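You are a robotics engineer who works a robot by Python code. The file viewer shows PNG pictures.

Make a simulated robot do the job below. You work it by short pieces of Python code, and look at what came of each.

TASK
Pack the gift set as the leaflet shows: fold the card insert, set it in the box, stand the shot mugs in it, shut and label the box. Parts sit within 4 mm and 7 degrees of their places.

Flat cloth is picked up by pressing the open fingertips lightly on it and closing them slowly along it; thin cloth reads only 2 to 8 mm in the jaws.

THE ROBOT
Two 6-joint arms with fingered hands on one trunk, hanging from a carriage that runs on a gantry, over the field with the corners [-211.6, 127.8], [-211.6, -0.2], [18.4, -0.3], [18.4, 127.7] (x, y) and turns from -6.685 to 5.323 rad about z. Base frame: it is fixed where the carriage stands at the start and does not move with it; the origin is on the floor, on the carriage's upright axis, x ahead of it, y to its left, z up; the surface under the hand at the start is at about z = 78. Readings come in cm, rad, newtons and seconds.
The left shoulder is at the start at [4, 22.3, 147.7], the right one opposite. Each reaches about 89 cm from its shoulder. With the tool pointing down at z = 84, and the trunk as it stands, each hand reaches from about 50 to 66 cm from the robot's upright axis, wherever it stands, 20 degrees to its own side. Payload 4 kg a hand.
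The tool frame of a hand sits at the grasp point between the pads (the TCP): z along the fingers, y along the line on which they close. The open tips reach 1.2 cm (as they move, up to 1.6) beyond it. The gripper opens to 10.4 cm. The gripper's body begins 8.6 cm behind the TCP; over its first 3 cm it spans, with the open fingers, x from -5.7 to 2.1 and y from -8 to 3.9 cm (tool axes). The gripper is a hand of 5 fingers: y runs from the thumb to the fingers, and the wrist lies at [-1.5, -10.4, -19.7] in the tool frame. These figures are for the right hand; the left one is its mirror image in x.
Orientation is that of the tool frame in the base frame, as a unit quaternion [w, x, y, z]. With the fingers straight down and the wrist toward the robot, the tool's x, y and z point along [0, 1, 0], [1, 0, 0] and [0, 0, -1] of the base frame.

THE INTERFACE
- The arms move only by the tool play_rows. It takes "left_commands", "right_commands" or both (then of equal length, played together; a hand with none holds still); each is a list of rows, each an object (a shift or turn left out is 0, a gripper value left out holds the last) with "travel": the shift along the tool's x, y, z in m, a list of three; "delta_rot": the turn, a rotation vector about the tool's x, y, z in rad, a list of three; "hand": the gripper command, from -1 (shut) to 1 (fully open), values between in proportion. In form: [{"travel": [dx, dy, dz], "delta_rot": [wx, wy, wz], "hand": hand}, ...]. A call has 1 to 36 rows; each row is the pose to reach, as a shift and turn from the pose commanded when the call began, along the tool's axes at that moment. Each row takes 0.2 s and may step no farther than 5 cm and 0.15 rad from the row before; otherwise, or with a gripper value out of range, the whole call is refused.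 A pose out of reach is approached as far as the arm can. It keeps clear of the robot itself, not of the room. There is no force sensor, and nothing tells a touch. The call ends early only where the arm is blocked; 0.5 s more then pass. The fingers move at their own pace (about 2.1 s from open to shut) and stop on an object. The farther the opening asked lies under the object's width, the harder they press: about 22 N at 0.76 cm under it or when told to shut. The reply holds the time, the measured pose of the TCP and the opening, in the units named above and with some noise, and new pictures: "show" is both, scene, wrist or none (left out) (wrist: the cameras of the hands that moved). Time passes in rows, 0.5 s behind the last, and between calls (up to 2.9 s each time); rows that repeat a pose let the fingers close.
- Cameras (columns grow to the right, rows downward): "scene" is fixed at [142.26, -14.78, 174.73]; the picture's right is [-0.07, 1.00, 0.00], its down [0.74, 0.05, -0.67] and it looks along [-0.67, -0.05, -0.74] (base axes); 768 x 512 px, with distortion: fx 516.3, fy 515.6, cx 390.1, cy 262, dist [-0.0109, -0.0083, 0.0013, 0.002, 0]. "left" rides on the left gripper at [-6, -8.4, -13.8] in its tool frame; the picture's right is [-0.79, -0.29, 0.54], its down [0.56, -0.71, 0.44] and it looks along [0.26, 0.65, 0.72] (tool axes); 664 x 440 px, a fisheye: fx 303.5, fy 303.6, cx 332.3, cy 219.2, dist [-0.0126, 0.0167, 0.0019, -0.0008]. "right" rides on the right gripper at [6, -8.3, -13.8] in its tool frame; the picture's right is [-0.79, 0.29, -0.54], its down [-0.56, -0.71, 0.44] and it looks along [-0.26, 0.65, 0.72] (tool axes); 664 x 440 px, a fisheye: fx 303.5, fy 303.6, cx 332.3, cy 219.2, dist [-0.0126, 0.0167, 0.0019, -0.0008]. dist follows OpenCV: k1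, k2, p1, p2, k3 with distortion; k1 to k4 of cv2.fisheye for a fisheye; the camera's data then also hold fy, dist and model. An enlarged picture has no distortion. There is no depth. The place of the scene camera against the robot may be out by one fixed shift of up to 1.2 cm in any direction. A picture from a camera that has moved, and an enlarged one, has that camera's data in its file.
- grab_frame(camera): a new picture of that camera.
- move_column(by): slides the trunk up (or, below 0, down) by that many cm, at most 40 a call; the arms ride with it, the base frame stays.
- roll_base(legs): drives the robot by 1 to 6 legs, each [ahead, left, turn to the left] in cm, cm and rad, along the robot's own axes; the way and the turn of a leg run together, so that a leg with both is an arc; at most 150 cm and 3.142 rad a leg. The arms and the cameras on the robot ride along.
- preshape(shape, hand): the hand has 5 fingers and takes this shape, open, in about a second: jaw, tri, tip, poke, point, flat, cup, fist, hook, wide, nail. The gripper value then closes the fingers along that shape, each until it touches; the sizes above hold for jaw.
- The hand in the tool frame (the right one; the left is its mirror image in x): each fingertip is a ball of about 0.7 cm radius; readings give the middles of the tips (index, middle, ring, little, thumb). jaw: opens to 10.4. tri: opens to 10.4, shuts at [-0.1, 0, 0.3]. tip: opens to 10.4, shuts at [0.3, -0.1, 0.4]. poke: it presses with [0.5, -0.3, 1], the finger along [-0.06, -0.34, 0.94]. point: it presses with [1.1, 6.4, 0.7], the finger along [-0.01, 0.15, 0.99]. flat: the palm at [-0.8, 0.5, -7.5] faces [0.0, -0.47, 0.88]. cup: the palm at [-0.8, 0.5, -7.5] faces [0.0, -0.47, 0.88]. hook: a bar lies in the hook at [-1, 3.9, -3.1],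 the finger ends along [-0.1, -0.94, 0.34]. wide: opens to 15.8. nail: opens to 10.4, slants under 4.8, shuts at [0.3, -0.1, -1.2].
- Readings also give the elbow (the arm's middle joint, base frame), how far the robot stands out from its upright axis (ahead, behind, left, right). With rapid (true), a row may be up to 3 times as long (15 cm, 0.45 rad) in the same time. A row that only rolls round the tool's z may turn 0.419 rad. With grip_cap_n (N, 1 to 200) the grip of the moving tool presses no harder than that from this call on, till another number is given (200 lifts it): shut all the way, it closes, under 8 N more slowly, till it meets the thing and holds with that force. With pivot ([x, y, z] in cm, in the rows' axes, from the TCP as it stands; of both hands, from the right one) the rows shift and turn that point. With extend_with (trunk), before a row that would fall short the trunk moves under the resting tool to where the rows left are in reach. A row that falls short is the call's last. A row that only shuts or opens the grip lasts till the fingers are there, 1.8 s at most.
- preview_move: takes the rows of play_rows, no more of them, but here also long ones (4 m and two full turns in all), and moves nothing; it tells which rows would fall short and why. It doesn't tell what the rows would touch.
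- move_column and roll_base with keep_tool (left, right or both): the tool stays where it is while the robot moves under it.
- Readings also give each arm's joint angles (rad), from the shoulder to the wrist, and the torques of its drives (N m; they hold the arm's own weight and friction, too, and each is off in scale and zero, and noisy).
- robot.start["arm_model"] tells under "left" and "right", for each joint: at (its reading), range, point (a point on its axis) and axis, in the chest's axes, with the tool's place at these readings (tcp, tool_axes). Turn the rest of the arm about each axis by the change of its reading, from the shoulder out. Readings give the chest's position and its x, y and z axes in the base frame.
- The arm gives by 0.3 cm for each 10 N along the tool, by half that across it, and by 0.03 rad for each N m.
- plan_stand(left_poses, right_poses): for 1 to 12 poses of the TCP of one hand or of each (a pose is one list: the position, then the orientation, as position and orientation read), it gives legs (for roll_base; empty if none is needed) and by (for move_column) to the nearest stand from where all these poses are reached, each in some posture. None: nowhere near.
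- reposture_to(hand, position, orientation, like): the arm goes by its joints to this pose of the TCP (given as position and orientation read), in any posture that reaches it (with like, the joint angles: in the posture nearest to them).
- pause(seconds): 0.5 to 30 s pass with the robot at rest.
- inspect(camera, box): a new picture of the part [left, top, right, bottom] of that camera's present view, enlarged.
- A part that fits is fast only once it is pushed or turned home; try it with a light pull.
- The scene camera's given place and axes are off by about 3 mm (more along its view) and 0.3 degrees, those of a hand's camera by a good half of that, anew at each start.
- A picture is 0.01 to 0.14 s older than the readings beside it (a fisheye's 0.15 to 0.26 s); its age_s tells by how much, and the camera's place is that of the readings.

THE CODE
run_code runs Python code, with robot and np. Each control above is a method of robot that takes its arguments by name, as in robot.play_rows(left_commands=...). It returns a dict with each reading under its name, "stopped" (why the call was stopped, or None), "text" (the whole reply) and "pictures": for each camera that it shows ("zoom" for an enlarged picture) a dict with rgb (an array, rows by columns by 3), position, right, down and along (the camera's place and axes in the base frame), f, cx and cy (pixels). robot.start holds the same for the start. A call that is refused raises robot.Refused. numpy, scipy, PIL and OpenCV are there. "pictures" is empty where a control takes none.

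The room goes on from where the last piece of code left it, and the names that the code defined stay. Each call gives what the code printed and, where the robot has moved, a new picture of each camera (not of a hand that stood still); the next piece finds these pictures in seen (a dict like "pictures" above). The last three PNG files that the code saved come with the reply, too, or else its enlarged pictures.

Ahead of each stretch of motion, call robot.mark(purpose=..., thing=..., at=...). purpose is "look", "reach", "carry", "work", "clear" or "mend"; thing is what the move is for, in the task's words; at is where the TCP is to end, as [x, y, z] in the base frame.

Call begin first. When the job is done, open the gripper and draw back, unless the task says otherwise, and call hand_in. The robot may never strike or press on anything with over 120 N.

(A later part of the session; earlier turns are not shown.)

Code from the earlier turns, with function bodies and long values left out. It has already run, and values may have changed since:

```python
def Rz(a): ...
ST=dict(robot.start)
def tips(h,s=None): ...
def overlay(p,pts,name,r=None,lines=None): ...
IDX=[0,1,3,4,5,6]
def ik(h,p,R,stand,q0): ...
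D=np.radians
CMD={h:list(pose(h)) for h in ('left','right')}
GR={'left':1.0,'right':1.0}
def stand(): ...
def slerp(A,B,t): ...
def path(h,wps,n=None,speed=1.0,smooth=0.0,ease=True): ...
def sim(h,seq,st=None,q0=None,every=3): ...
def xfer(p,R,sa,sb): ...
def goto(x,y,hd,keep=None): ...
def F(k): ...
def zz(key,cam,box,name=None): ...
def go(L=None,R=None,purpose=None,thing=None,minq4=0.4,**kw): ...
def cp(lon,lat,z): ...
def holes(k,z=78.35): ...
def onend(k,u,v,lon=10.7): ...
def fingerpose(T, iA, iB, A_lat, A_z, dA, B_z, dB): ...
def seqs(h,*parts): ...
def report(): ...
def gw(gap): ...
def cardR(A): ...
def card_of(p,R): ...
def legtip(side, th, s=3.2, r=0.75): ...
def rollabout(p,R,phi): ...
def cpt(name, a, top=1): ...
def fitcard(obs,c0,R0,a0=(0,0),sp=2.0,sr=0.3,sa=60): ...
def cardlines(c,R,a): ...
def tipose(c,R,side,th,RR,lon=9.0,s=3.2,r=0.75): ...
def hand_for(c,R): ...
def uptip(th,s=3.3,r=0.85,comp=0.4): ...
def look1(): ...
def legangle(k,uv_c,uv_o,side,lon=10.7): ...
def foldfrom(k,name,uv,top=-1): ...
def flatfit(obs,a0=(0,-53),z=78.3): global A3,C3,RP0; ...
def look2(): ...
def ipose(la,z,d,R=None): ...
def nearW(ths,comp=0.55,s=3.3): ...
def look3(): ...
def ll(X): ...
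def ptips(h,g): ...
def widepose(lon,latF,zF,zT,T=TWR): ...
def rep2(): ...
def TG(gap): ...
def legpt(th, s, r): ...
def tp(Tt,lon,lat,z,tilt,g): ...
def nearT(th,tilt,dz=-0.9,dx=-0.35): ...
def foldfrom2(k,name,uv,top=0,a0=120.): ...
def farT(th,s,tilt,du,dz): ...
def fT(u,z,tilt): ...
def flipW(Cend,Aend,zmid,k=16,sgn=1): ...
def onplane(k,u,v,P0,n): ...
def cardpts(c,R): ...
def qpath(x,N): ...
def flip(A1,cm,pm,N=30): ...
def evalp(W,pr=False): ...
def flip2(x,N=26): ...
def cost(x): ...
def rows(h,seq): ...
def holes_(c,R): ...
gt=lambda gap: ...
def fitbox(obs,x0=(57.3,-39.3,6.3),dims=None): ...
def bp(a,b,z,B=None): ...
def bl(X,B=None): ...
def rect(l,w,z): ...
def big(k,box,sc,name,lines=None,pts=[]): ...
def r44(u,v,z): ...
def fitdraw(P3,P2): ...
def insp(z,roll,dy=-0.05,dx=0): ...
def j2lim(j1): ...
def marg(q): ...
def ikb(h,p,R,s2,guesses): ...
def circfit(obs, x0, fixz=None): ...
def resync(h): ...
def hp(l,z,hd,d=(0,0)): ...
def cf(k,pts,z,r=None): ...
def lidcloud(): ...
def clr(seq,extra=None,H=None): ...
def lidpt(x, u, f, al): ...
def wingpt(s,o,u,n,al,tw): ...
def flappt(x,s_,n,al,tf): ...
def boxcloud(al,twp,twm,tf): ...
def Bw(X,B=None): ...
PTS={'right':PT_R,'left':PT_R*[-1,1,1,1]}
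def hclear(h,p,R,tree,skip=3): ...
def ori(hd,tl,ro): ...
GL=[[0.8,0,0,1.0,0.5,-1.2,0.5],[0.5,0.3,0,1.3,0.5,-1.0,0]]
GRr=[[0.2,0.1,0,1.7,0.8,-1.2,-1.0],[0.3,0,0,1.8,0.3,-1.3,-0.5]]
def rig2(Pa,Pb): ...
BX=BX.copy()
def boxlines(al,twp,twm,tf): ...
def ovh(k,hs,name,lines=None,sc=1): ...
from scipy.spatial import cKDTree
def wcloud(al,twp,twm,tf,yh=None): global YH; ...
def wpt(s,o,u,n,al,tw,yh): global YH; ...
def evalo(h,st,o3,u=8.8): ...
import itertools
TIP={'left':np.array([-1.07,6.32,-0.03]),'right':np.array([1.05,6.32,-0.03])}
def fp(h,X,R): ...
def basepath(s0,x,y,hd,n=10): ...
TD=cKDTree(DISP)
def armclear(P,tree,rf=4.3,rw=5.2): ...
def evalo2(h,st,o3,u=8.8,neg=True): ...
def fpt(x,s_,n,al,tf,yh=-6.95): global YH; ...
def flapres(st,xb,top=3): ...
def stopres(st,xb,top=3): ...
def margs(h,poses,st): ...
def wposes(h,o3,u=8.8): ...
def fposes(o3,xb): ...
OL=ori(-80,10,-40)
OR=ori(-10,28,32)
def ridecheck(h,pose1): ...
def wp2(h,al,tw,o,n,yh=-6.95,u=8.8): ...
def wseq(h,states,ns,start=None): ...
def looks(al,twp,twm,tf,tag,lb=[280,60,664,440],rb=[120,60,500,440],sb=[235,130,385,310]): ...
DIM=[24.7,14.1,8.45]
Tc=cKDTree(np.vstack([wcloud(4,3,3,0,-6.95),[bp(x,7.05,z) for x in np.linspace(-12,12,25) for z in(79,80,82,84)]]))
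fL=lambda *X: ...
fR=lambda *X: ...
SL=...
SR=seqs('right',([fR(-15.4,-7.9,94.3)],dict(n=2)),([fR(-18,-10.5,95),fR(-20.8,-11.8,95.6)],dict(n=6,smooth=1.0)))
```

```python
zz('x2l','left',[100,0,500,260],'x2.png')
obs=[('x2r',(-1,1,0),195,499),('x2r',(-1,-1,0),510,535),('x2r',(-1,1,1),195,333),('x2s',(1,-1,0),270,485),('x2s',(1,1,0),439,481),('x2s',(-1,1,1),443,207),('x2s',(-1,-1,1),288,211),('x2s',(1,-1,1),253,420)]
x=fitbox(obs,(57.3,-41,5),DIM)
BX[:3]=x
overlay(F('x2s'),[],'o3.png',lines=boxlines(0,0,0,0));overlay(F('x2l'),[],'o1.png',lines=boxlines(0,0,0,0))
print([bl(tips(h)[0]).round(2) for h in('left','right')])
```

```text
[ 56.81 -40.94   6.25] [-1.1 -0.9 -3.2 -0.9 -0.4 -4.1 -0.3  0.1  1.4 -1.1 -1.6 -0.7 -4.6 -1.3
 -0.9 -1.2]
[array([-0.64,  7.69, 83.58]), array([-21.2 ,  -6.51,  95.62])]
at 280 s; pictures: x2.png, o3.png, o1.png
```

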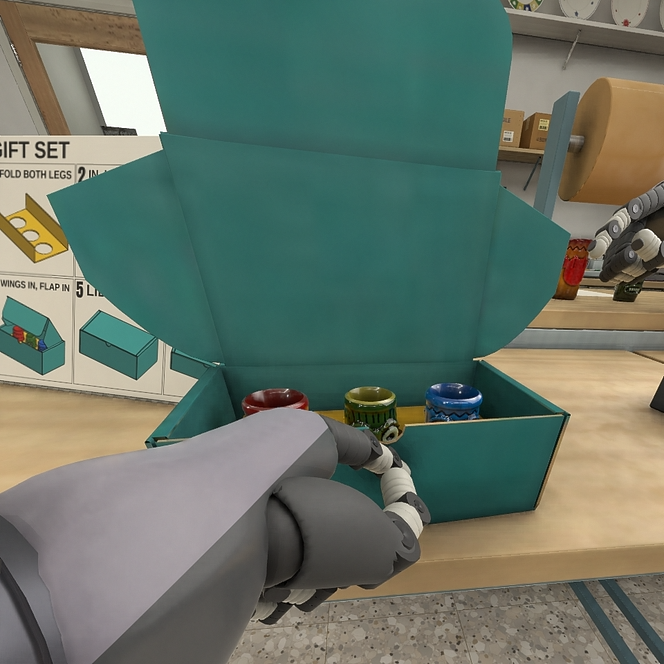

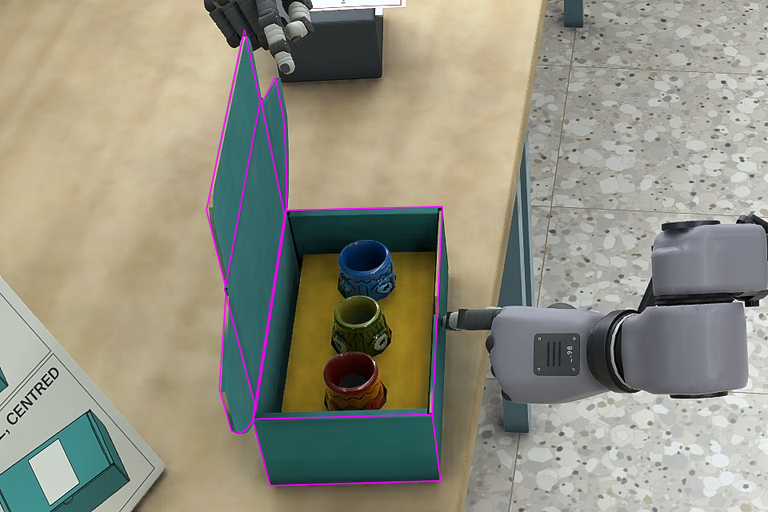

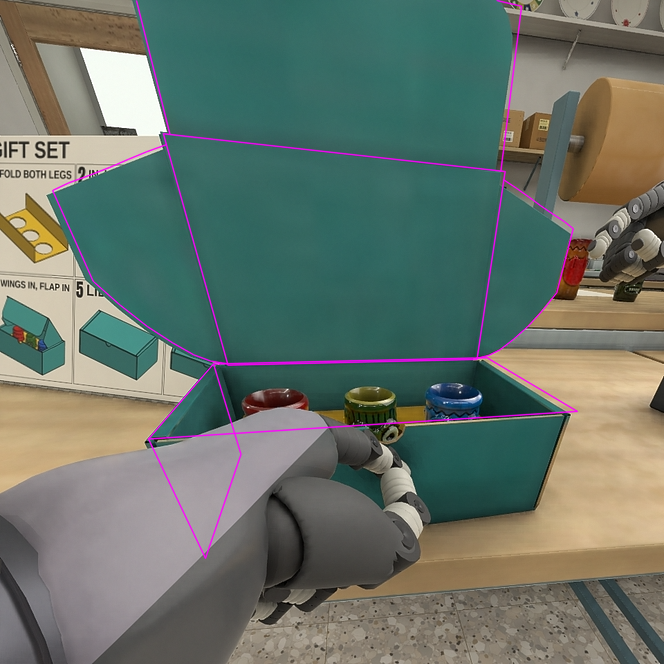

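```python
BX[:3]=[57.03,-40.93,6.25]
FD={'right':np.array([-0.01,0.15,0.99]),'left':np.array([0.01,0.15,0.99])}
def edgeplan(h,R,uc=9.2,d=1.5,rc=0.7):
    s=1 if h=='left' else -1;Bm=Rz(D(BX[2]));f=Bm.T@R@FD[h];f=f/np.linalg.norm(f)
    fi=np.array([-s*f[0],f[1]]);dirh=np.degrees(np.arctan2(fi[1],fi[0]));psi=90+dirh;el=np.degrees(np.arccos(-f[2]))
    nh=np.array([-s*np.cos(D(psi)),np.sin(D(psi)),0]);Bv=-rc*nh+d*f;tt=90-psi
    dh=d*np.sin(D(el));dz=-d*f[2]
    def tip(al,tw,gap=0):
        if tw<=tt:
            X=wingpt(s,7.0,uc,0.1,al,tw)+Bv-gap*nh
        else:
            X=wingpt(s,7.0-dh-0.6*D(tw-tt),uc-dz,rc+0.1+gap,al,tw)
        return bp(*X)
    return psi,el,tip
ST3=[(0,0),(5,4),(6,25),(6,45),(6,70),(6,93),(28,92),(48,90)]
YH=-6.95
TR3=[cKDTree(wcloud(al,tw,tw,0,-6.95)) for al,tw in ST3]
def evale(h,st,o3,uc=9.6):
    R=ori(*o3);psi,el,tip=edgeplan(h,R,uc)
    if not(22<=psi<=50 and 28<=el<=70): return None
    m=[];c=[];dc=[];q=None;qs=[]
    for (al,tw),T in zip(ST3,TR3):
        p,_=fp(h,tip(al,tw),R)
        q,e,P=ikb(h,p,R,st,([q] if q is not None else [np.array(ST[h+'_joint angles'])])+(GL if h=='left' else GRr))
        if e>0.1: return None
        m.append(marg(q));c.append(hclear(h,p,R,T,5));dc.append(armclear(P,TD));qs.append(q[IDX].round(2).tolist())
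    return dict(o=o3,psi=round(psi),el=round(el),m=round(float(min(m)),2),c=np.round(min(c),1).tolist(),dc=round(float(min(dc)),1),q0=qs[0],q1=qs[-1])
def srch(h,st,grid,top=6):
    res=[e for e in (evale(h,st,o) for o in grid) if e]
    res.sort(key=lambda e:-(min(e['m'],0.45)*3+min(e['c'][0],1.0)+min(e['dc'],3)/2));[print('   ',e) for e in res[:top]]
for bh in(-55.3,-45):
    st=(18.2,3.16,D(bh),123.49);print('==',bh)
    srch('left',st,itertools.product((-110,-100,-90,-80,-70),(10,20,30,40),(-40,-30,-20,-10,0)))
    srch('right',st,itertools.product((-70,-55,-40,-25,-10,5),(0,10,20,30,40,50),(-40,-30,-20,-10,0,10,20,30)))
```

```text
== -55.3
    {'o': (-110, 20, 0), 'psi': 25, 'el': 29, 'm': 0.49, 'c': [1.8, 16.0], 'dc': 58.6, 'q0': [0.93, 0.23, 0.94, 1.01, -1.37, -1.05], 'q1': [0.39, 0.34, 1.59, 1.11, -1.34, -0.87]}
    {'o': (-110, 30, 0), 'psi': 25, 'el': 39, 'm': 0.45, 'c': [1.5, 16.0], 'dc': 59.6, 'q0': [0.88, 0.27, 0.9, 1.23, -1.27, -1.17], 'q1': [0.34, 0.39, 1.54, 1.34, -1.19, -1.01]}
    {'o': (-100, 20, -10), 'psi': 35, 'el': 30, 'm': 0.53, 'c': [1.8, 16.0], 'dc': 58.4, 'q0': [0.88, 0.24, 1.0, 1.02, -1.36, -0.83], 'q1': [0.37, 0.34, 1.61, 1.12, -1.31, -0.67]}
    {'o': (-100, 30, -10), 'psi': 31, 'el': 40, 'm': 0.53, 'c': [1.5, 16.0], 'dc': 59.3, 'q0': [0.83, 0.27, 0.98, 1.23, -1.24, -0.97], 'q1': [0.31, 0.39, 1.57, 1.34, -1.15, -0.83]}
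    {'o': (-90, 20, -20), 'psi': 42, 'el': 34, 'm': 0.59, 'c': [1.7, 16.0], 'dc': 58.3, 'q0': [0.83, 0.24, 1.07, 1.06, -1.32, -0.63], 'q1': [0.33, 0.35, 1.63, 1.16, -1.26, -0.49]}
    {'o': (-90, 20, -10), 'psi': 25, 'el': 30, 'm': 0.6, 'c': [1.5, 16.0], 'dc': 56.8, 'q0': [0.74, 0.21, 1.26, 0.89, -1.27, -0.59], 'q1': [0.26, 0.3, 1.76, 0.95, -1.21, -0.49]}
    {'o': (5, 50, -40), 'psi': 45, 'el': 68, 'm': -0.69, 'c': [2.1, 16.0], 'dc': 3.1, 'q0': [-0.07, 0.11, 2.04, 1.12, -0.55, -1.32], 'q1': [-0.3, -0.25, 2.05, 1.22, -0.63, -1.82]}
== -45
    {'o': (-90, 20, -10), 'psi': 25, 'el': 30, 'm': 0.49, 'c': [1.5, 16.0], 'dc': 52.9, 'q0': [0.92, -0.02, 0.94, 0.8, -1.24, -0.76], 'q1': [0.43, 0.03, 1.58, 0.81, -1.35, -0.66]}
    {'o': (-80, 20, -20), 'psi': 32, 'el': 34, 'm': 0.55, 'c': [1.5, 16.0], 'dc': 52.9, 'q0': [0.87, -0.02, 1.01, 0.81, -1.22, -0.56], 'q1': [0.39, 0.03, 1.6, 0.84, -1.3, -0.48]}
    {'o': (-80, 30, -20), 'psi': 25, 'el': 43, 'm': 0.58, 'c': [1.3, 17.0], 'dc': 54.3, 'q0': [0.8, 0.01, 1.03, 1.0, -1.09, -0.72], 'q1': [0.33, 0.07, 1.58, 1.03, -1.13, -0.64]}
    {'o': (-70, 10, -30), 'psi': 45, 'el': 35, 'm': 0.45, 'c': [1.3, 16.0], 'dc': 51.8, 'q0': [0.88, -0.05, 1.03, 0.71, -1.3, -0.25], 'q1': [0.41, -0.01, 1.62, 0.73, -1.4, -0.18]}
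    {'o': (-70, 20, -40), 'psi': 44, 'el': 48, 'm': 0.46, 'c': [1.5, 16.0], 'dc': 55.2, 'q0': [0.87, 0.03, 0.91, 1.07, -1.18, -0.44], 'q1': [0.39, 0.1, 1.52, 1.1, -1.23, -0.33]}
    {'o': (-70, 20, -30), 'psi': 34, 'el': 41, 'm': 0.63, 'c': [1.4, 16.0], 'dc': 52.8, 'q0': [0.8, -0.02, 1.1, 0.84, -1.16, -0.38], 'q1': [0.34, 0.03, 1.63, 0.87, -1.22, -0.32]}
    {'o': (5, 50, -40), 'psi': 45, 'el': 68, 'm': 0.02, 'c': [2.1, 16.0], 'dc': 3.1, 'q0': [-0.26, 0.35, 2.13, 0.96, -0.25, -1.02], 'q1': [-0.4, -0.07, 2.14, 1.28, -0.38, -1.73]}
    {'o': (5, 30, -30), 'psi': 47, 'el': 49, 'm': -0.22, 'c': [2.7, 16.0], 'dc': 10.4, 'q0': [-0.15, 0.48, 2.24, 0.7, -0.75, -0.63], 'q1': [-0.29, -0.17, 2.27, 0.53, -0.89, -1.15]}
    {'o': (5, 40, -40), 'psi': 42, 'el': 61, 'm': -0.4, 'c': [2.5, 16.0], 'dc': 6.9, 'q0': [-0.24, 0.33, 2.19, 0.64, -0.45, -0.79], 'q1': [-0.39, -0.2, 2.21, 0.79, -0.55, -1.46]}
    {'o': (-10, 40, -20), 'psi': 48, 'el': 52, 'm': -0.61, 'c': [2.4, 16.0], 'dc': 8.7, 'q0': [-0.22, 0.32, 2.22, 0.55, -0.61, -0.47], 'q1': [-0.37, -0.26, 2.24, 0.59, -0.67, -1.09]}
    {'o': (5, 20, -30), 'psi': 39, 'el': 42, 'm': -0.68, 'c': [2.9, 16.0], 'dc': 11.8, 'q0': [-0.06, 0.43, 2.29, 0.6, -1.04, -0.63], 'q1': [-0.21, -0.29, 2.31, 0.3, -1.13, -1.16]}
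    {'o': (5, 30, -40), 'psi': 37, 'el': 55, 'm': -0.81, 'c': [2.7, 16.0], 'dc': 10.4, 'q0': [-0.19, 0.33, 2.26, 0.49, -0.7, -0.73], 'q1': [-0.35, -0.31, 2.27, 0.49, -0.76, -1.38]}
at 280 s; pictures: none, as the robot has not moved
```

```python
GRr2=GRr+[np.array([0.3,0.3,0,1.8,0.5,-1.6,-0.8]),np.array([0.5,0.3,0,1.5,1.0,-1.5,-1.5])]
GRr=GRr2
for st in((18.2,3.16,D(-55.3),123.49),(18.2,3.16,D(-45),123.49),(18.2,3.16,D(-38),123.49)):
    print('==',np.degrees(st[2]))
    srch('right',st,itertools.product((-55,-40,-25,-10,5,20,35,50,65),(-30,-20,-10,0,10,20,30,40,50),(-50,-40,-30,-20,-10,0,10)),5)
srch('left',st,itertools.product((-100,-90,-80,-70,-60,-50),(10,20,30,40,50),(-50,-40,-30,-20,-10,0)),4)
```

```text
== -55.3
    {'o': (20, 40, -50), 'psi': 48, 'el': 67, 'm': -0.28, 'c': [2.4, 16.0], 'dc': 5.0, 'q0': [0.0, 0.22, 2.02, 1.2, -0.7, -1.45], 'q1': [-0.23, -0.17, 2.07, 1.11, -0.78, -1.81]}
    {'o': (35, 10, -50), 'psi': 47, 'el': 54, 'm': -0.5, 'c': [3.1, 16.0], 'dc': 10.1, 'q0': [0.26, 0.22, 2.03, 0.96, -1.3, -1.51], 'q1': [0.0, -0.26, 2.15, 0.61, -1.37, -1.79]}
    {'o': (35, 0, -30), 'psi': 45, 'el': 32, 'm': -0.62, 'c': [1.7, 13.0], 'dc': 10.8, 'q0': [0.5, 0.1, 1.9, 0.77, -1.8, -1.36], 'q1': [0.24, -0.35, 2.02, 0.32, -1.77, -1.61]}
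    {'o': (20, 30, -50), 'psi': 44, 'el': 62, 'm': -0.66, 'c': [2.7, 16.0], 'dc': 8.1, 'q0': [0.04, 0.18, 2.09, 0.95, -0.86, -1.35], 'q1': [-0.21, -0.27, 2.14, 0.81, -0.93, -1.74]}
    {'o': (5, 50, -40), 'psi': 45, 'el': 68, 'm': -0.69, 'c': [2.1, 16.0], 'dc': 3.1, 'q0': [-0.07, 0.11, 2.04, 1.12, -0.55, -1.32], 'q1': [-0.3, -0.25, 2.05, 1.22, -0.63, -1.82]}
== -45.0
    {'o': (20, 40, -50), 'psi': 48, 'el': 67, 'm': 0.2, 'c': [2.4, 16.0], 'dc': 5.0, 'q0': [-0.22, 0.53, 2.13, 1.17, -0.33, -1.23], 'q1': [-0.35, 0.03, 2.17, 1.14, -0.52, -1.68]}
    {'o': (50, -10, -50), 'psi': 47, 'el': 50, 'm': 0.18, 'c': [1.8, 13.0], 'dc': 8.8, 'q0': [0.26, 0.54, 2.12, 1.04, -1.42, -1.58], 'q1': [0.08, -0.07, 2.24, 0.53, -1.6, -1.83]}
    {'o': (35, 0, -30), 'psi': 45, 'el': 32, 'm': 0.14, 'c': [1.7, 13.0], 'dc': 8.3, 'q0': [0.31, 0.51, 2.08, 1.02, -1.56, -1.12], 'q1': [0.13, -0.07, 2.19, 0.5, -1.7, -1.36]}
    {'o': (20, 30, -50), 'psi': 44, 'el': 62, 'm': 0.13, 'c': [2.7, 16.0], 'dc': 8.3, 'q0': [-0.19, 0.51, 2.19, 0.86, -0.52, -1.04], 'q1': [-0.33, -0.07, 2.24, 0.79, -0.7, -1.54]}
    {'o': (35, 0, -40), 'psi': 42, 'el': 41, 'm': 0.13, 'c': [2.2, 13.0], 'dc': 9.4, 'q0': [0.2, 0.54, 2.16, 0.96, -1.38, -1.19], 'q1': [0.03, -0.11, 2.26, 0.45, -1.55, -1.51]}
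== -38.0
    {'o': (5, 50, -40), 'psi': 45, 'el': 68, 'm': 0.18, 'c': [2.1, 16.0], 'dc': 3.1, 'q0': [-0.4, 0.44, 2.09, 0.34, -0.0, -0.36], 'q1': [-0.49, 0.06, 2.19, 1.32, -0.19, -1.68]}
    {'o': (20, 40, -50), 'psi': 48, 'el': 67, 'm': 0.16, 'c': [2.4, 16.0], 'dc': 5.0, 'q0': [-0.42, 0.69, 2.14, 0.73, -0.05, -0.74], 'q1': [-0.46, 0.16, 2.22, 1.11, -0.31, -1.57]}
    {'o': (35, 0, -30), 'psi': 45, 'el': 32, 'm': 0.11, 'c': [1.7, 13.0], 'dc': 8.4, 'q0': [0.06, 0.94, 2.18, 1.19, -1.17, -0.93], 'q1': [0.01, 0.19, 2.29, 0.62, -1.56, -1.15]}
    {'o': (20, 30, -50), 'psi': 44, 'el': 62, 'm': 0.1, 'c': [2.7, 16.0], 'dc': 8.3, 'q0': [-0.42, 0.73, 2.18, 0.43, -0.21, -0.5], 'q1': [-0.44, 0.07, 2.28, 0.71, -0.51, -1.36]}
    {'o': (50, -10, -50), 'psi': 47, 'el': 50, 'm': 0.08, 'c': [1.8, 13.0], 'dc': 9.2, 'q0': [-0.02, 0.99, 2.21, 1.17, -0.98, -1.37], 'q1': [-0.05, 0.19, 2.34, 0.63, -1.43, -1.63]}
    {'o': (-70, 30, -30), 'psi': 27, 'el': 48, 'm': 0.39, 'c': [1.3, 17.0], 'dc': 51.8, 'q0': [0.88, -0.12, 0.84, 1.02, -1.01, -0.7], 'q1': [0.38, -0.08, 1.48, 0.99, -1.13, -0.61]}
    {'o': (-70, 20, -30), 'psi': 34, 'el': 41, 'm': 0.36, 'c': [1.4, 16.0], 'dc': 50.8, 'q0': [0.93, -0.15, 0.84, 0.83, -1.11, -0.5], 'q1': [0.43, -0.12, 1.5, 0.8, -1.28, -0.43]}
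    {'o': (-60, 40, -40), 'psi': 22, 'el': 61, 'm': 0.35, 'c': [1.0, 17.0], 'dc': 52.4, 'q0': [0.82, -0.1, 0.8, 1.35, -0.87, -0.92], 'q1': [0.32, -0.05, 1.41, 1.3, -0.95, -0.79]}
    {'o': (-60, 10, -50), 'psi': 47, 'el': 53, 'm': 0.31, 'c': [1.4, 16.0], 'dc': 52.1, 'q0': [0.96, -0.12, 0.76, 0.96, -1.15, -0.22], 'q1': [0.45, -0.08, 1.45, 0.93, -1.31, -0.1]}
at 280 s; pictures: none, as the robot has not moved
```

```python
def eposes(h,o3,uc=9.6):
    R=ori(*o3);psi,el,tip=edgeplan(h,R,uc);return [fp(h,tip(al,tw),R) for al,tw in [ST3[i] for i in(0,3,5,6,7)]]
res=[]
for x,y,bh,cz in itertools.product((18.2,15,12),(0,3),(-48,-44,-40),(123.49,128)):
    st=(x,y,D(bh),cz)
    a=max((margs('left',eposes('left',o),st)[0],o) for o in((-80,20,-25),(-70,20,-35),(-80,30,-30),(-90,20,-15)))
    if a[0]<0.15: continue
    b=max((margs('right',eposes('right',o),st)[0],o) for o in((35,0,-35),(25,10,-35),(40,-5,-40),(25,20,-45),(20,5,-25)))
    c=max((margs('left',fposes(o,0),st)[0],o) for o in((-70,0,-40),(-80,10,-20),(-80,10,-30),(-70,0,-50),(-80,20,-20)))
    d=max((margs('right',[fp('right',bp(-3,-7.75,85.3),ori(*o))],st)[0],o) for o in((10,20,30),(10,30,20),(20,20,20),(10,20,20),(30,10,0),(35,10,-10)))
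    res.append((round(float(min(a[0],b[0],c[0],d[0])),2),(x,y,bh,cz),[(round(float(x[0]),2),x[1]) for x in(a,b,c,d)]))
res.sort(reverse=True);[print(x) for x in res[:8]];print();[print(x) for x in [x for x in res if x[1][3]<125][:6]]
```

```text
(0.19, (18.2, 3, -44, 128), [(0.38, (-70, 20, -35)), (0.22, (35, 0, -35)), (0.19, (-70, 0, -50)), (0.53, (10, 20, 20))])
(0.18, (18.2, 3, -48, 128), [(0.53, (-70, 20, -35)), (0.18, (25, 20, -45)), (0.27, (-70, 0, -50)), (0.47, (35, 10, -10))])
(0.13, (18.2, 3, -44, 123.49), [(0.54, (-70, 20, -35)), (0.16, (35, 0, -35)), (0.13, (-70, 0, -50)), (0.55, (10, 30, 20))])
(0.08, (18.2, 3, -48, 123.49), [(0.67, (-70, 20, -35)), (0.08, (25, 20, -45)), (0.19, (-70, 0, -50)), (0.52, (10, 30, 20))])
(0.08, (18.2, 0, -44, 128), [(0.57, (-70, 20, -35)), (0.08, (25, 20, -45)), (0.21, (-70, 0, -50)), (0.6, (10, 30, 20))])
(0.03, (18.2, 0, -40, 128), [(0.42, (-70, 20, -35)), (0.1, (25, 20, -45)), (0.03, (-70, 0, -50)), (0.64, (10, 30, 20))])
(0.03, (15, 3, -44, 123.49), [(0.28, (-70, 20, -35)), (0.03, (25, 20, -45)), (0.18, (-70, 0, -50)), (0.51, (10, 30, 20))])
(0.02, (18.2, 0, -40, 123.49), [(0.57, (-70, 20, -35)), (0.02, (35, 0, -35)), (0.05, (-70, 0, -50)), (0.62, (10, 30, 20))])

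(0.13, (18.2, 3, -44, 123.49), [(0.54, (-70, 20, -35)), (0.16, (35, 0, -35)), (0.13, (-70, 0, -50)), (0.55, (10, 30, 20))])
(0.08, (18.2, 3, -48, 123.49), [(0.67, (-70, 20, -35)), (0.08, (25, 20, -45)), (0.19, (-70, 0, -50)), (0.52, (10, 30, 20))])
(0.03, (15, 3, -44, 123.49), [(0.28, (-70, 20, -35)), (0.03, (25, 20, -45)), (0.18, (-70, 0, -50)), (0.51, (10, 30, 20))])
(0.02, (18.2, 0, -40, 123.49), [(0.57, (-70, 20, -35)), (0.02, (35, 0, -35)), (0.05, (-70, 0, -50)), (0.62, (10, 30, 20))])
(-0.05, (18.2, 0, -44, 123.49), [(0.61, (-70, 20, -35)), (-0.05, (25, 20, -45)), (0.13, (-70, 0, -50)), (0.56, (10, 30, 20))])
(-0.13, (15, 0, -40, 123.49), [(0.32, (-70, 20, -35)), (-0.13, (25, 20, -45)), (0.12, (-70, 0, -50)), (0.62, (10, 30, 20))])
at 280 s; pictures: none, as the robot has not moved
```

```python
for st in((18.2,3.16,D(-44),123.49),(18.2,5,D(-44),123.49),(18.2,6.5,D(-45),123.49)):
    print('==',st)
    for o in((-70,20,-35),(-80,20,-25),(-75,20,-32)): print(evale('left',st,o))
    for o in((35,0,-35),(30,5,-35),(30,5,-40),(35,-5,-35),(25,10,-35)): print(evale('right',st,o))
    print([round(float(margs('left',fposes(o,0),st)[0]),2) for o in((-70,0,-40),(-80,10,-20),(-80,10,-30),(-70,0,-50),(-80,20,-20))])
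```

```text
== (18.2, 3.16, np.float64(-0.767944870877505), 123.49)
{'o': (-70, 20, -35), 'psi': 39, 'el': 44, 'm': 0.53, 'c': [1.4, 16.0], 'dc': 53.8, 'q0': [0.85, -0.01, 0.98, 0.95, -1.17, -0.42], 'q1': [0.38, 0.04, 1.56, 0.98, -1.24, -0.33]}
{'o': (-80, 20, -25), 'psi': 39, 'el': 37, 'm': 0.42, 'c': [1.5, 16.0], 'dc': 53.8, 'q0': [0.94, -0.01, 0.87, 0.91, -1.22, -0.61], 'q1': [0.44, 0.04, 1.52, 0.93, -1.32, -0.49]}
{'o': (-75, 20, -32), 'psi': 41, 'el': 42, 'm': 0.43, 'c': [1.5, 16.0], 'dc': 54.3, 'q0': [0.92, -0.0, 0.88, 0.97, -1.2, -0.52], 'q1': [0.42, 0.06, 1.51, 0.99, -1.29, -0.41]}
{'o': (35, 0, -35), 'psi': 43, 'el': 36, 'm': 0.16, 'c': [1.9, 13.0], 'dc': 8.9, 'q0': [0.23, 0.57, 2.14, 1.01, -1.43, -1.13], 'q1': [0.07, -0.05, 2.24, 0.48, -1.61, -1.41]}
{'o': (30, 5, -35), 'psi': 45, 'el': 38, 'm': 0.13, 'c': [2.7, 13.0], 'dc': 10.2, 'q0': [0.15, 0.62, 2.17, 1.0, -1.28, -1.03], 'q1': [0.0, -0.04, 2.27, 0.5, -1.49, -1.32]}
{'o': (30, 5, -40), 'psi': 42, 'el': 43, 'm': 0.1, 'c': [2.9, 13.0], 'dc': 11.1, 'q0': [0.09, 0.62, 2.2, 0.95, -1.19, -1.06], 'q1': [-0.05, -0.07, 2.29, 0.47, -1.41, -1.41]}
{'o': (35, -5, -35), 'psi': 37, 'el': 35, 'm': 0.02, 'c': [1.3, 13.0], 'dc': 8.3, 'q0': [0.27, 0.5, 2.15, 0.9, -1.57, -1.16], 'q1': [0.11, -0.16, 2.23, 0.33, -1.7, -1.49]}
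{'o': (25, 10, -35), 'psi': 45, 'el': 40, 'm': 0.11, 'c': [3.1, 16.0], 'dc': 11.4, 'q0': [0.06, 0.64, 2.2, 0.96, -1.13, -0.93], 'q1': [-0.07, -0.04, 2.29, 0.51, -1.36, -1.26]}
[-0.23, -1.0, -0.11, 0.13, -0.63]
== (18.2, 5, np.float64(-0.767944870877505), 123.49)
{'o': (-70, 20, -35), 'psi': 39, 'el': 44, 'm': 0.41, 'c': [1.4, 16.0], 'dc': 54.1, 'q0': [0.92, -0.04, 0.86, 0.95, -1.12, -0.46], 'q1': [0.42, 0.01, 1.5, 0.95, -1.22, -0.35]}
{'o': (-80, 20, -25), 'psi': 39, 'el': 37, 'm': 0.26, 'c': [1.5, 16.0], 'dc': 54.3, 'q0': [1.02, -0.03, 0.71, 0.92, -1.16, -0.66], 'q1': [0.48, 0.01, 1.46, 0.9, -1.31, -0.5]}
{'o': (-75, 20, -32), 'psi': 41, 'el': 42, 'm': 0.27, 'c': [1.5, 16.0], 'dc': 54.7, 'q0': [1.0, -0.02, 0.72, 0.98, -1.15, -0.58], 'q1': [0.46, 0.02, 1.45, 0.96, -1.27, -0.42]}
{'o': (35, 0, -35), 'psi': 43, 'el': 36, 'm': 0.21, 'c': [1.9, 13.0], 'dc': 9.9, 'q0': [0.26, 0.59, 2.07, 1.04, -1.42, -1.16], 'q1': [0.1, 0.02, 2.2, 0.54, -1.58, -1.37]}
{'o': (30, 5, -35), 'psi': 45, 'el': 38, 'm': 0.18, 'c': [2.7, 13.0], 'dc': 11.1, 'q0': [0.18, 0.64, 2.11, 1.04, -1.27, -1.06], 'q1': [0.03, 0.04, 2.23, 0.56, -1.46, -1.29]}
{'o': (30, 5, -40), 'psi': 42, 'el': 43, 'm': 0.15, 'c': [2.9, 13.0], 'dc': 11.9, 'q0': [0.12, 0.64, 2.15, 0.99, -1.18, -1.09], 'q1': [-0.02, 0.01, 2.25, 0.52, -1.38, -1.36]}
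{'o': (35, -5, -35), 'psi': 37, 'el': 35, 'm': 0.15, 'c': [1.3, 13.0], 'dc': 9.4, 'q0': [0.3, 0.52, 2.09, 0.93, -1.55, -1.18], 'q1': [0.14, -0.08, 2.2, 0.4, -1.68, -1.45]}
{'o': (25, 10, -35), 'psi': 45, 'el': 40, 'm': 0.15, 'c': [3.1, 16.0], 'dc': 12.1, 'q0': [0.1, 0.66, 2.14, 1.01, -1.12, -0.96], 'q1': [-0.04, 0.04, 2.25, 0.56, -1.33, -1.22]}
[-0.32, -1.0, -0.22, 0.08, -1.0]
== (18.2, 6.5, np.float64(-0.7853981633974483), 123.49)
{'o': (-70, 20, -35), 'psi': 39, 'el': 44, 'm': 0.33, 'c': [1.4, 16.0], 'dc': 54.8, 'q0': [0.96, -0.03, 0.78, 0.96, -1.09, -0.49], 'q1': [0.43, 0.0, 1.47, 0.94, -1.21, -0.35]}
{'o': (-80, 20, -25), 'psi': 39, 'el': 37, 'm': 0.14, 'c': [1.5, 16.0], 'dc': 54.9, 'q0': [1.08, -0.03, 0.59, 0.94, -1.11, -0.7], 'q1': [0.49, 0.0, 1.43, 0.89, -1.29, -0.5]}
{'o': (-75, 20, -32), 'psi': 41, 'el': 42, 'm': 0.16, 'c': [1.5, 16.0], 'dc': 55.3, 'q0': [1.05, -0.02, 0.61, 1.0, -1.1, -0.62], 'q1': [0.48, 0.02, 1.42, 0.95, -1.25, -0.42]}
{'o': (35, 0, -35), 'psi': 43, 'el': 36, 'm': 0.27, 'c': [1.9, 13.0], 'dc': 10.7, 'q0': [0.32, 0.55, 2.01, 1.04, -1.45, -1.22], 'q1': [0.13, 0.04, 2.15, 0.57, -1.57, -1.38]}
{'o': (30, 5, -35), 'psi': 45, 'el': 38, 'm': 0.24, 'c': [2.7, 13.0], 'dc': 11.6, 'q0': [0.24, 0.6, 2.04, 1.05, -1.31, -1.11], 'q1': [0.07, 0.06, 2.18, 0.59, -1.45, -1.29]}
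{'o': (30, 5, -40), 'psi': 42, 'el': 43, 'm': 0.2, 'c': [2.9, 13.0], 'dc': 12.2, 'q0': [0.18, 0.6, 2.08, 1.0, -1.21, -1.15], 'q1': [0.02, 0.03, 2.21, 0.55, -1.38, -1.37]}
{'o': (35, -5, -35), 'psi': 37, 'el': 35, 'm': 0.16, 'c': [1.3, 13.0], 'dc': 10.3, 'q0': [0.36, 0.49, 2.02, 0.93, -1.57, -1.23], 'q1': [0.17, -0.05, 2.15, 0.43, -1.67, -1.45]}
{'o': (25, 10, -35), 'psi': 45, 'el': 40, 'm': 0.2, 'c': [3.1, 16.0], 'dc': 12.3, 'q0': [0.16, 0.62, 2.08, 1.03, -1.16, -1.02], 'q1': [-0.0, 0.06, 2.2, 0.59, -1.33, -1.23]}
[-0.3, -1.0, -0.2, 0.09, -1.0]
at 280 s; pictures: none, as the robot has not moved
```

```python
s0=stand();s1=(18.2,5,D(-45),s0[3])
robot.mark(purpose='reach',thing='wings of the box lid',at=np.round(xfer(*CMD['left'],s0,s1)[0],1).tolist())
r=goto(18.2,5,-45,keep='right');resync('left');resync('right')
oL=(-72,20,-33);oR=(35,0,-37)
print(evale('left',stand(),oL));print(evale('right',stand(),oR))
OL0,OR0=OL,OR
OL=ori(*oL);OR=ori(*oR)
_,_,tipL=edgeplan('left',OL,9.4);_,_,tipR=edgeplan('right',OR,9.4)
T0=TR3[0]
for al,tw in ST3: print(al,tw,bl(tipL(al,tw)).round(2),bl(tipR(al,tw)).round(2))
print(bl(CMD['left'][0]+CMD['left'][1]@TIP['left']),bl(CMD['right'][0]+CMD['right'][1]@TIP['right']))
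SL=path('left',[fp('left',bp(16,10,92),slerp(OL0,OL,0.4)),fp('left',bp(21.5,-2,95.5),slerp(OL0,OL,0.9)),fp('left',tipL(0,0,1.2),OL)],speed=0.8,smooth=1.0)
SR=path('right',[fp('right',bp(-21.5,-8.5,95.3),slerp(OR0,OR,0.6)),fp('right',tipR(0,0,1.2),OR)],n=len(SL),smooth=1.0)
print(len(SL),[round(float(hclear('left',p,R,T0,0)[0]),1) for p,R,g in SL]);print([round(float(hclear('right',p,R,T0,0)[0]),1) for p,R,g in SR])
q=sim('left',SL,every=4);q=sim('right',SR,every=3)
```

```text
stand [ 18.26    4.95   -0.772 123.56 ] None
left pos [ 59.88 -18.1   81.75] err [-0.32 -0.56  0.07] rot err [-0.003 -0.001 -0.015] gap 0.0 
   q [0.04, 0.171, 0.0, 1.908, 1.044, -1.318, -0.134] tau [9.65, 1.96, -0.35, 7.01, 0.23, 0.46, -0.09] elb [43.67, 19.34, 89.37]
right pos [ 31.07 -49.84  92.16] err [ 0.05 -0.09  0.04] rot err [-0.003  0.004 -0.001] gap 9.59 
   q [0.07, 0.892, 0.0, 1.791, 1.955, -1.026, -0.585] tau [10.23, 11.86, 0.14, 5.18, 0.48, 0.39, 0.11] elb [-10.02, -35.82, 102.16]
left shift [-0.29 -0.55 -0.04] vs meas [-0.03 -0.    0.11]
right shift [ 0.06 -0.11 -0.  ] vs meas [-0.01  0.02  0.04]
{'o': (-72, 20, -33), 'psi': 39, 'el': 43, 'm': 0.39, 'c': [1.5, 16.0], 'dc': 54.2, 'q0': [0.93, -0.03, 0.84, 0.94, -1.14, -0.49], 'q1': [0.42, 0.01, 1.5, 0.94, -1.24, -0.37]}
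{'o': (35, 0, -37), 'psi': 43, 'el': 38, 'm': 0.2, 'c': [2.0, 13.0], 'dc': 10.2, 'q0': [0.24, 0.59, 2.09, 1.02, -1.38, -1.18], 'q1': [0.08, 0.0, 2.21, 0.53, -1.55, -1.41]}
0 0 [18.14 -8.28 94.8 ] [-18.13  -8.21  94.72]
5 4 [18.13 -6.98 94.73] [-18.12  -6.9   94.66]
6 25 [17.53 -4.35 94.45] [-17.52  -4.28  94.37]
6 45 [16.16 -2.35 94.24] [-16.15  -2.27  94.16]
6 70 [13.98 -0.96 94.22] [-14.    -0.91  94.14]
6 93 [11.76 -0.54 94.17] [-11.76  -0.5   94.09]
28 92 [11.86  1.87 91.21] [-11.85   1.88  91.12]
48 90 [12.05  2.94 87.92] [-12.05   2.92  87.83]
[ 6.01133752 16.29383354 83.47136672] [-21.42104672  -6.69294858  95.58685336]
14 [8.3, 7.3, 6.1, 5.1, 5.1, 5.9, 7.2, 8.6, 8.4, 6.1, 3.7, 1.4, 0.9, 1.2]
[2.5, 2.4, 2.4, 2.4, 2.4, 2.5, 2.7, 2.7, 2.5, 2.1, 1.8, 1.5, 1.3, 1.2]
   3 [ 66.9 -21.2  86.6] e0.0 [ 0.3   0.22  1.72  1.14 -1.4  -0.18] elb [51. 15. 92.] wr [76. -5. 99.]
   7 [ 74.2 -28.3  91.2] e0.0 [ 0.62  0.17  1.36  1.1  -1.4  -0.31] elb [57.  7. 98.] wr [ 83. -11. 103.]
   11 [ 76.9 -39.   92.4] e0.0 [ 0.92  0.02  0.87  0.99 -1.19 -0.5 ] elb [ 58.  -2. 105.] wr [ 84. -21. 104.]
   13 [ 76.1 -42.1  92.1] e0.0 [ 1.01 -0.02  0.68  0.99 -1.09 -0.57] elb [ 58.  -4. 108.] wr [ 83. -24. 103.]
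left rows 14 worst 0.02 jump 0.13
   2 [ 31.2 -51.3  92.6] e0.0 [ 0.09  0.91  1.83  1.85 -1.05 -0.68] elb [-10. -37. 103.] wr [ 14. -59. 104.]
   5 [ 31.3 -53.4  93.2] e0.0 [ 0.14  0.89  1.89  1.66 -1.11 -0.81] elb [ -9. -37. 103.] wr [ 15. -59. 107.]
   8 [ 31.9 -55.2  93.9] e0.0 [ 0.18  0.84  1.96  1.44 -1.18 -0.94] elb [ -7. -37. 101.] wr [ 16. -57. 110.]
   11 [ 33.7 -56.   95. ] e0.0 [ 0.22  0.7   2.05  1.17 -1.3  -1.11] elb [ -4. -36.  98.] wr [ 19. -55. 112.]
   13 [ 34.4 -56.3  95.3] e0.0 [ 0.23  0.64  2.07  1.06 -1.34 -1.19] elb [ -2. -35.  97.] wr [ 20. -54. 112.]
right rows 14 worst 0.02 jump 0.09
at 282 s; pictures: scene, left
```

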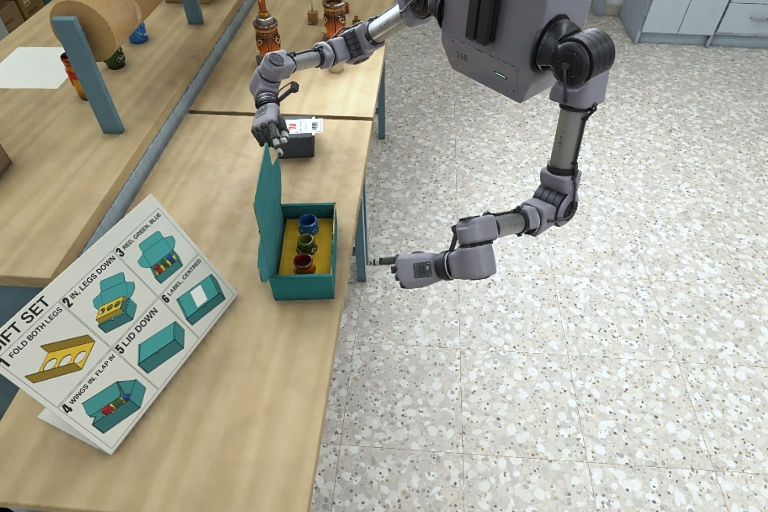

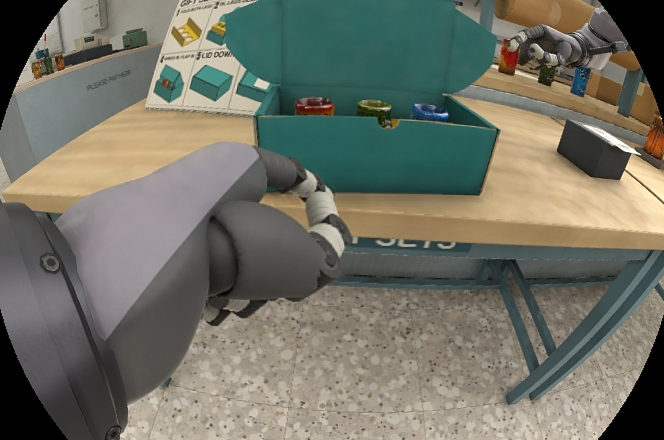

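```python
_,_,tipL=edgeplan('left',OL,9.2);_,_,tipR=edgeplan('right',OR,9.2)
SL=path('left',[fp('left',bp(16,10,92),slerp(OL0,OL,0.4)),fp('left',bp(21.5,-1,95.3),slerp(OL0,OL,0.9)),fp('left',bp(20.6,-7.6,94.8),OL),fp('left',tipL(0,0,1.1),OL)],speed=0.8,smooth=0.7)
SR=path('right',[fp('right',bp(-21.5,-8.5,95.3),slerp(OR0,OR,0.6)),fp('right',tipR(0,0,1.1),OR)],n=len(SL),smooth=1.0)
cl=[round(float(hclear('left',p,R,T0,0)[0]),1) for p,R,g in SL];print(cl)
if min(cl)>0.95:
    r=go(SL,SR,purpose='reach',thing='wings of the box lid')
    if r is not None:
        zz('e0l','left',[280,60,640,420]);zz('e0r','right',[200,60,500,360]);zz('e0s','scene',[235,120,345,290])
        for i,k in enumerate('lrs'): overlay(F('e0'+k),[tips(h)[0] for h in('left','right')],'o%d.png'%(i+1),r=0.7,lines=boxlines(0,0,0,0))
```

```text
[8.3, 7.3, 6.0, 5.1, 5.3, 6.2, 7.4, 8.9, 8.3, 6.0, 3.6, 1.6, 1.3, 1.1]
left pos [ 75.93 -42.23  91.92] err [-0.11 -0.16  0.06] rot err [-0.004 -0.    -0.007] gap 0.0 
   q [1.002, -0.014, 0.0, 0.691, 0.993, -1.098, -0.574] tau [22.68, 0.22, -0.44, 7.36, 0.36, 0.37, -0.03] elb [58.27, -3.84, 107.3]
right pos [ 34.48 -56.21  95.16] err [-0.01  0.01  0.03] rot err [-0.003 -0.005 -0.001] gap 9.59 
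   q [0.246, 0.607, 0.0, 2.059, 1.051, -1.365, -1.208] tau [11.23, 7.87, 0.02, 5.79, -0.38, 0.87, 0.13] elb [-1.76, -34.42, 96.86]
at 285 s; pictures: scene, right, left, o1.png, o2.png, o3.png
```

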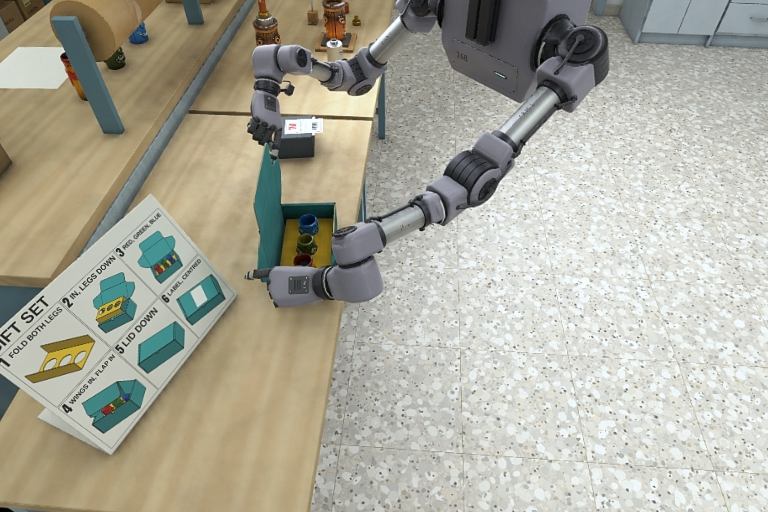

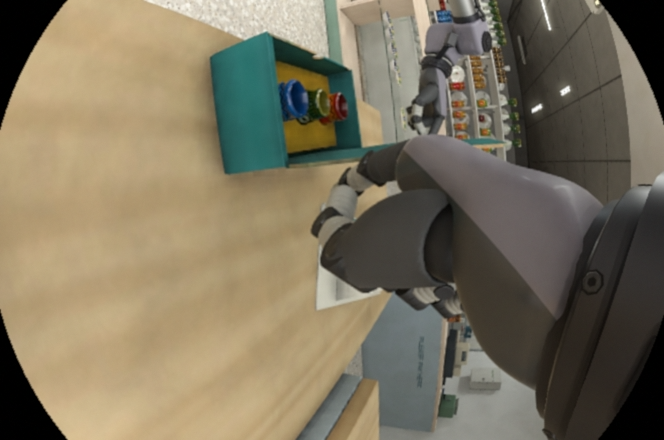

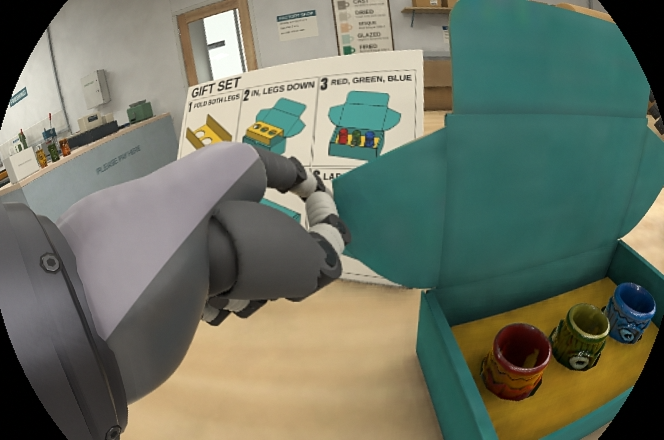

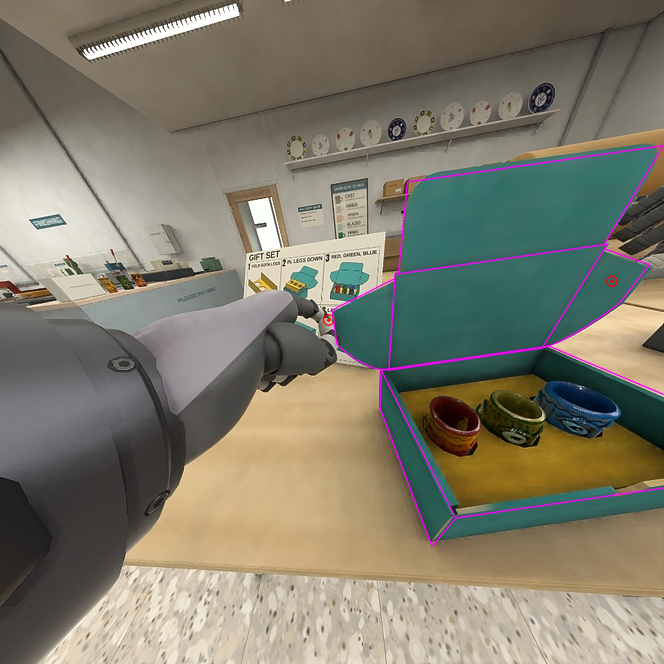

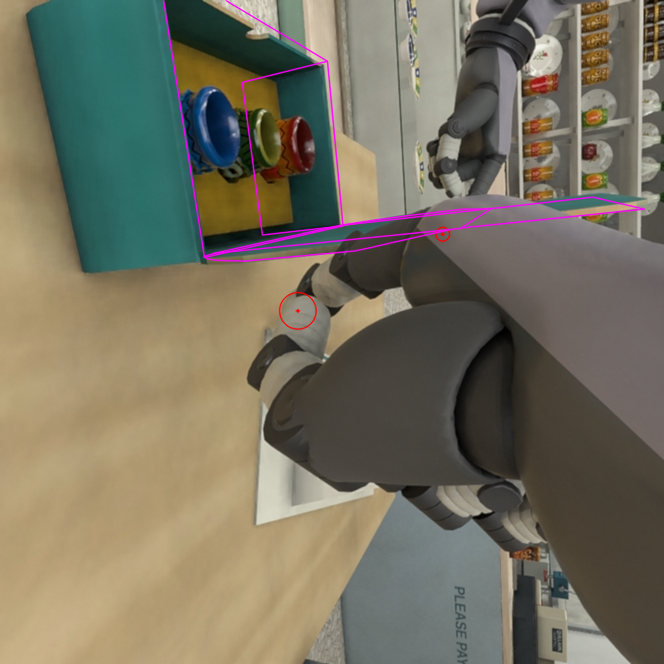

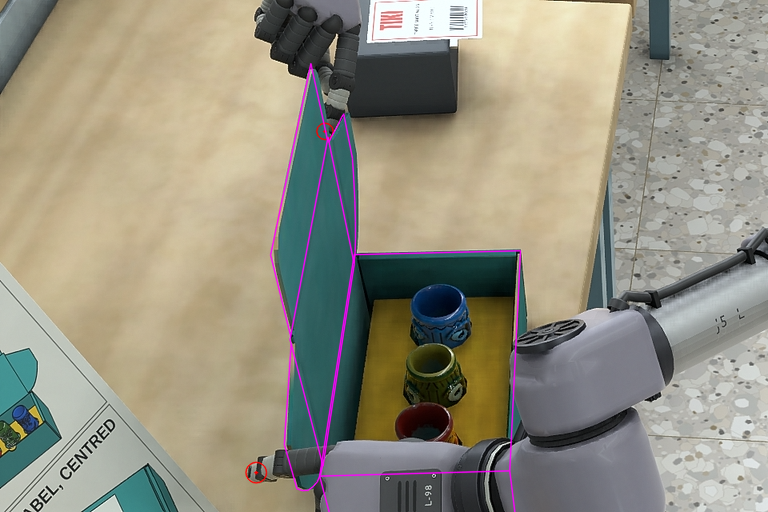

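```python
print([bl(tips(h)[0]).round(2) for h in('left','right')])
ey=Rz(D(BX[2]))@np.array([0,1.,0]);ex=Rz(D(BX[2]))@np.array([1.,0,0])
def eseq(h,states,ns):
    tip=tipL if h=='left' else tipR;R=OL if h=='left' else OR;out=[]
    for a,b,n in zip(states[:-1],states[1:],ns):
        for t in np.linspace(0,1,n+1)[1:]:
            out.append(fp(h,tip(*(np.array(a)*(1-t)+np.array(b)*t)),R)+(GR[h],))
    return out
S={}
for h,tip,R in(('left',tipL,OL),('right',tipR,OR)):
    S[h]=[fp(h,tip(0,0)-1.0*ey+(0.35 if h=='left' else -0.35)*ex,R)+(GR[h],),fp(h,tip(0,0)-0.6*ey,R)+(GR[h],),fp(h,tip(0,0),R)+(GR[h],)]+eseq(h,[(0,0),(6,5),(7,15),(7,30)],(3,3,4))
r=go(S['left'],S['right'],purpose='work',thing='wings of the box lid')
def looks(al,twp,twm,tf,tag,lb=[300,60,664,400],rb=[190,20,470,300],sb=[245,130,365,305]):
    zz(tag+'l','left',lb);zz(tag+'r','right',rb);zz(tag+'s','scene',sb)
    for i,k in enumerate('lrs'): overlay(F(tag+k),[tips(h)[0] for h in('left','right')],'o%d.png'%(i+1),r=0.7,lines=boxlines(al,twp,twm,tf))
if r is not None: looks(7,30,30,0,'e1')
```

```text
[array([18.84, -9.16, 94.7 ]), array([-18.95,  -8.95,  94.56])]
left pos [ 73.79 -37.09  91.52] err [ 0.05 -0.1   0.14] rot err [-0.002 -0.002 -0.003] gap 9.6 
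   q [0.738, 0.016, 0.0, 1.168, 0.944, -1.232, -0.391] tau [20.49, 0.29, -0.36, 6.67, 0.45, 0.18, -0.11] elb [55.24, 0.45, 100.24]
right pos [ 35.49 -50.71  94.86] err [-0.1   0.    0.21] rot err [-0.003 -0.005 -0.001] gap 0.0 
   q [0.175, 0.468, 0.0, 2.217, 0.902, -1.454, -1.154] tau [10.86, 5.02, 0.07, 5.95, -0.26, 0.73, 0.14] elb [0.6, -30.65, 93.95]
at 288 s; pictures: scene, right, left, o1.png, o2.png, o3.png
```

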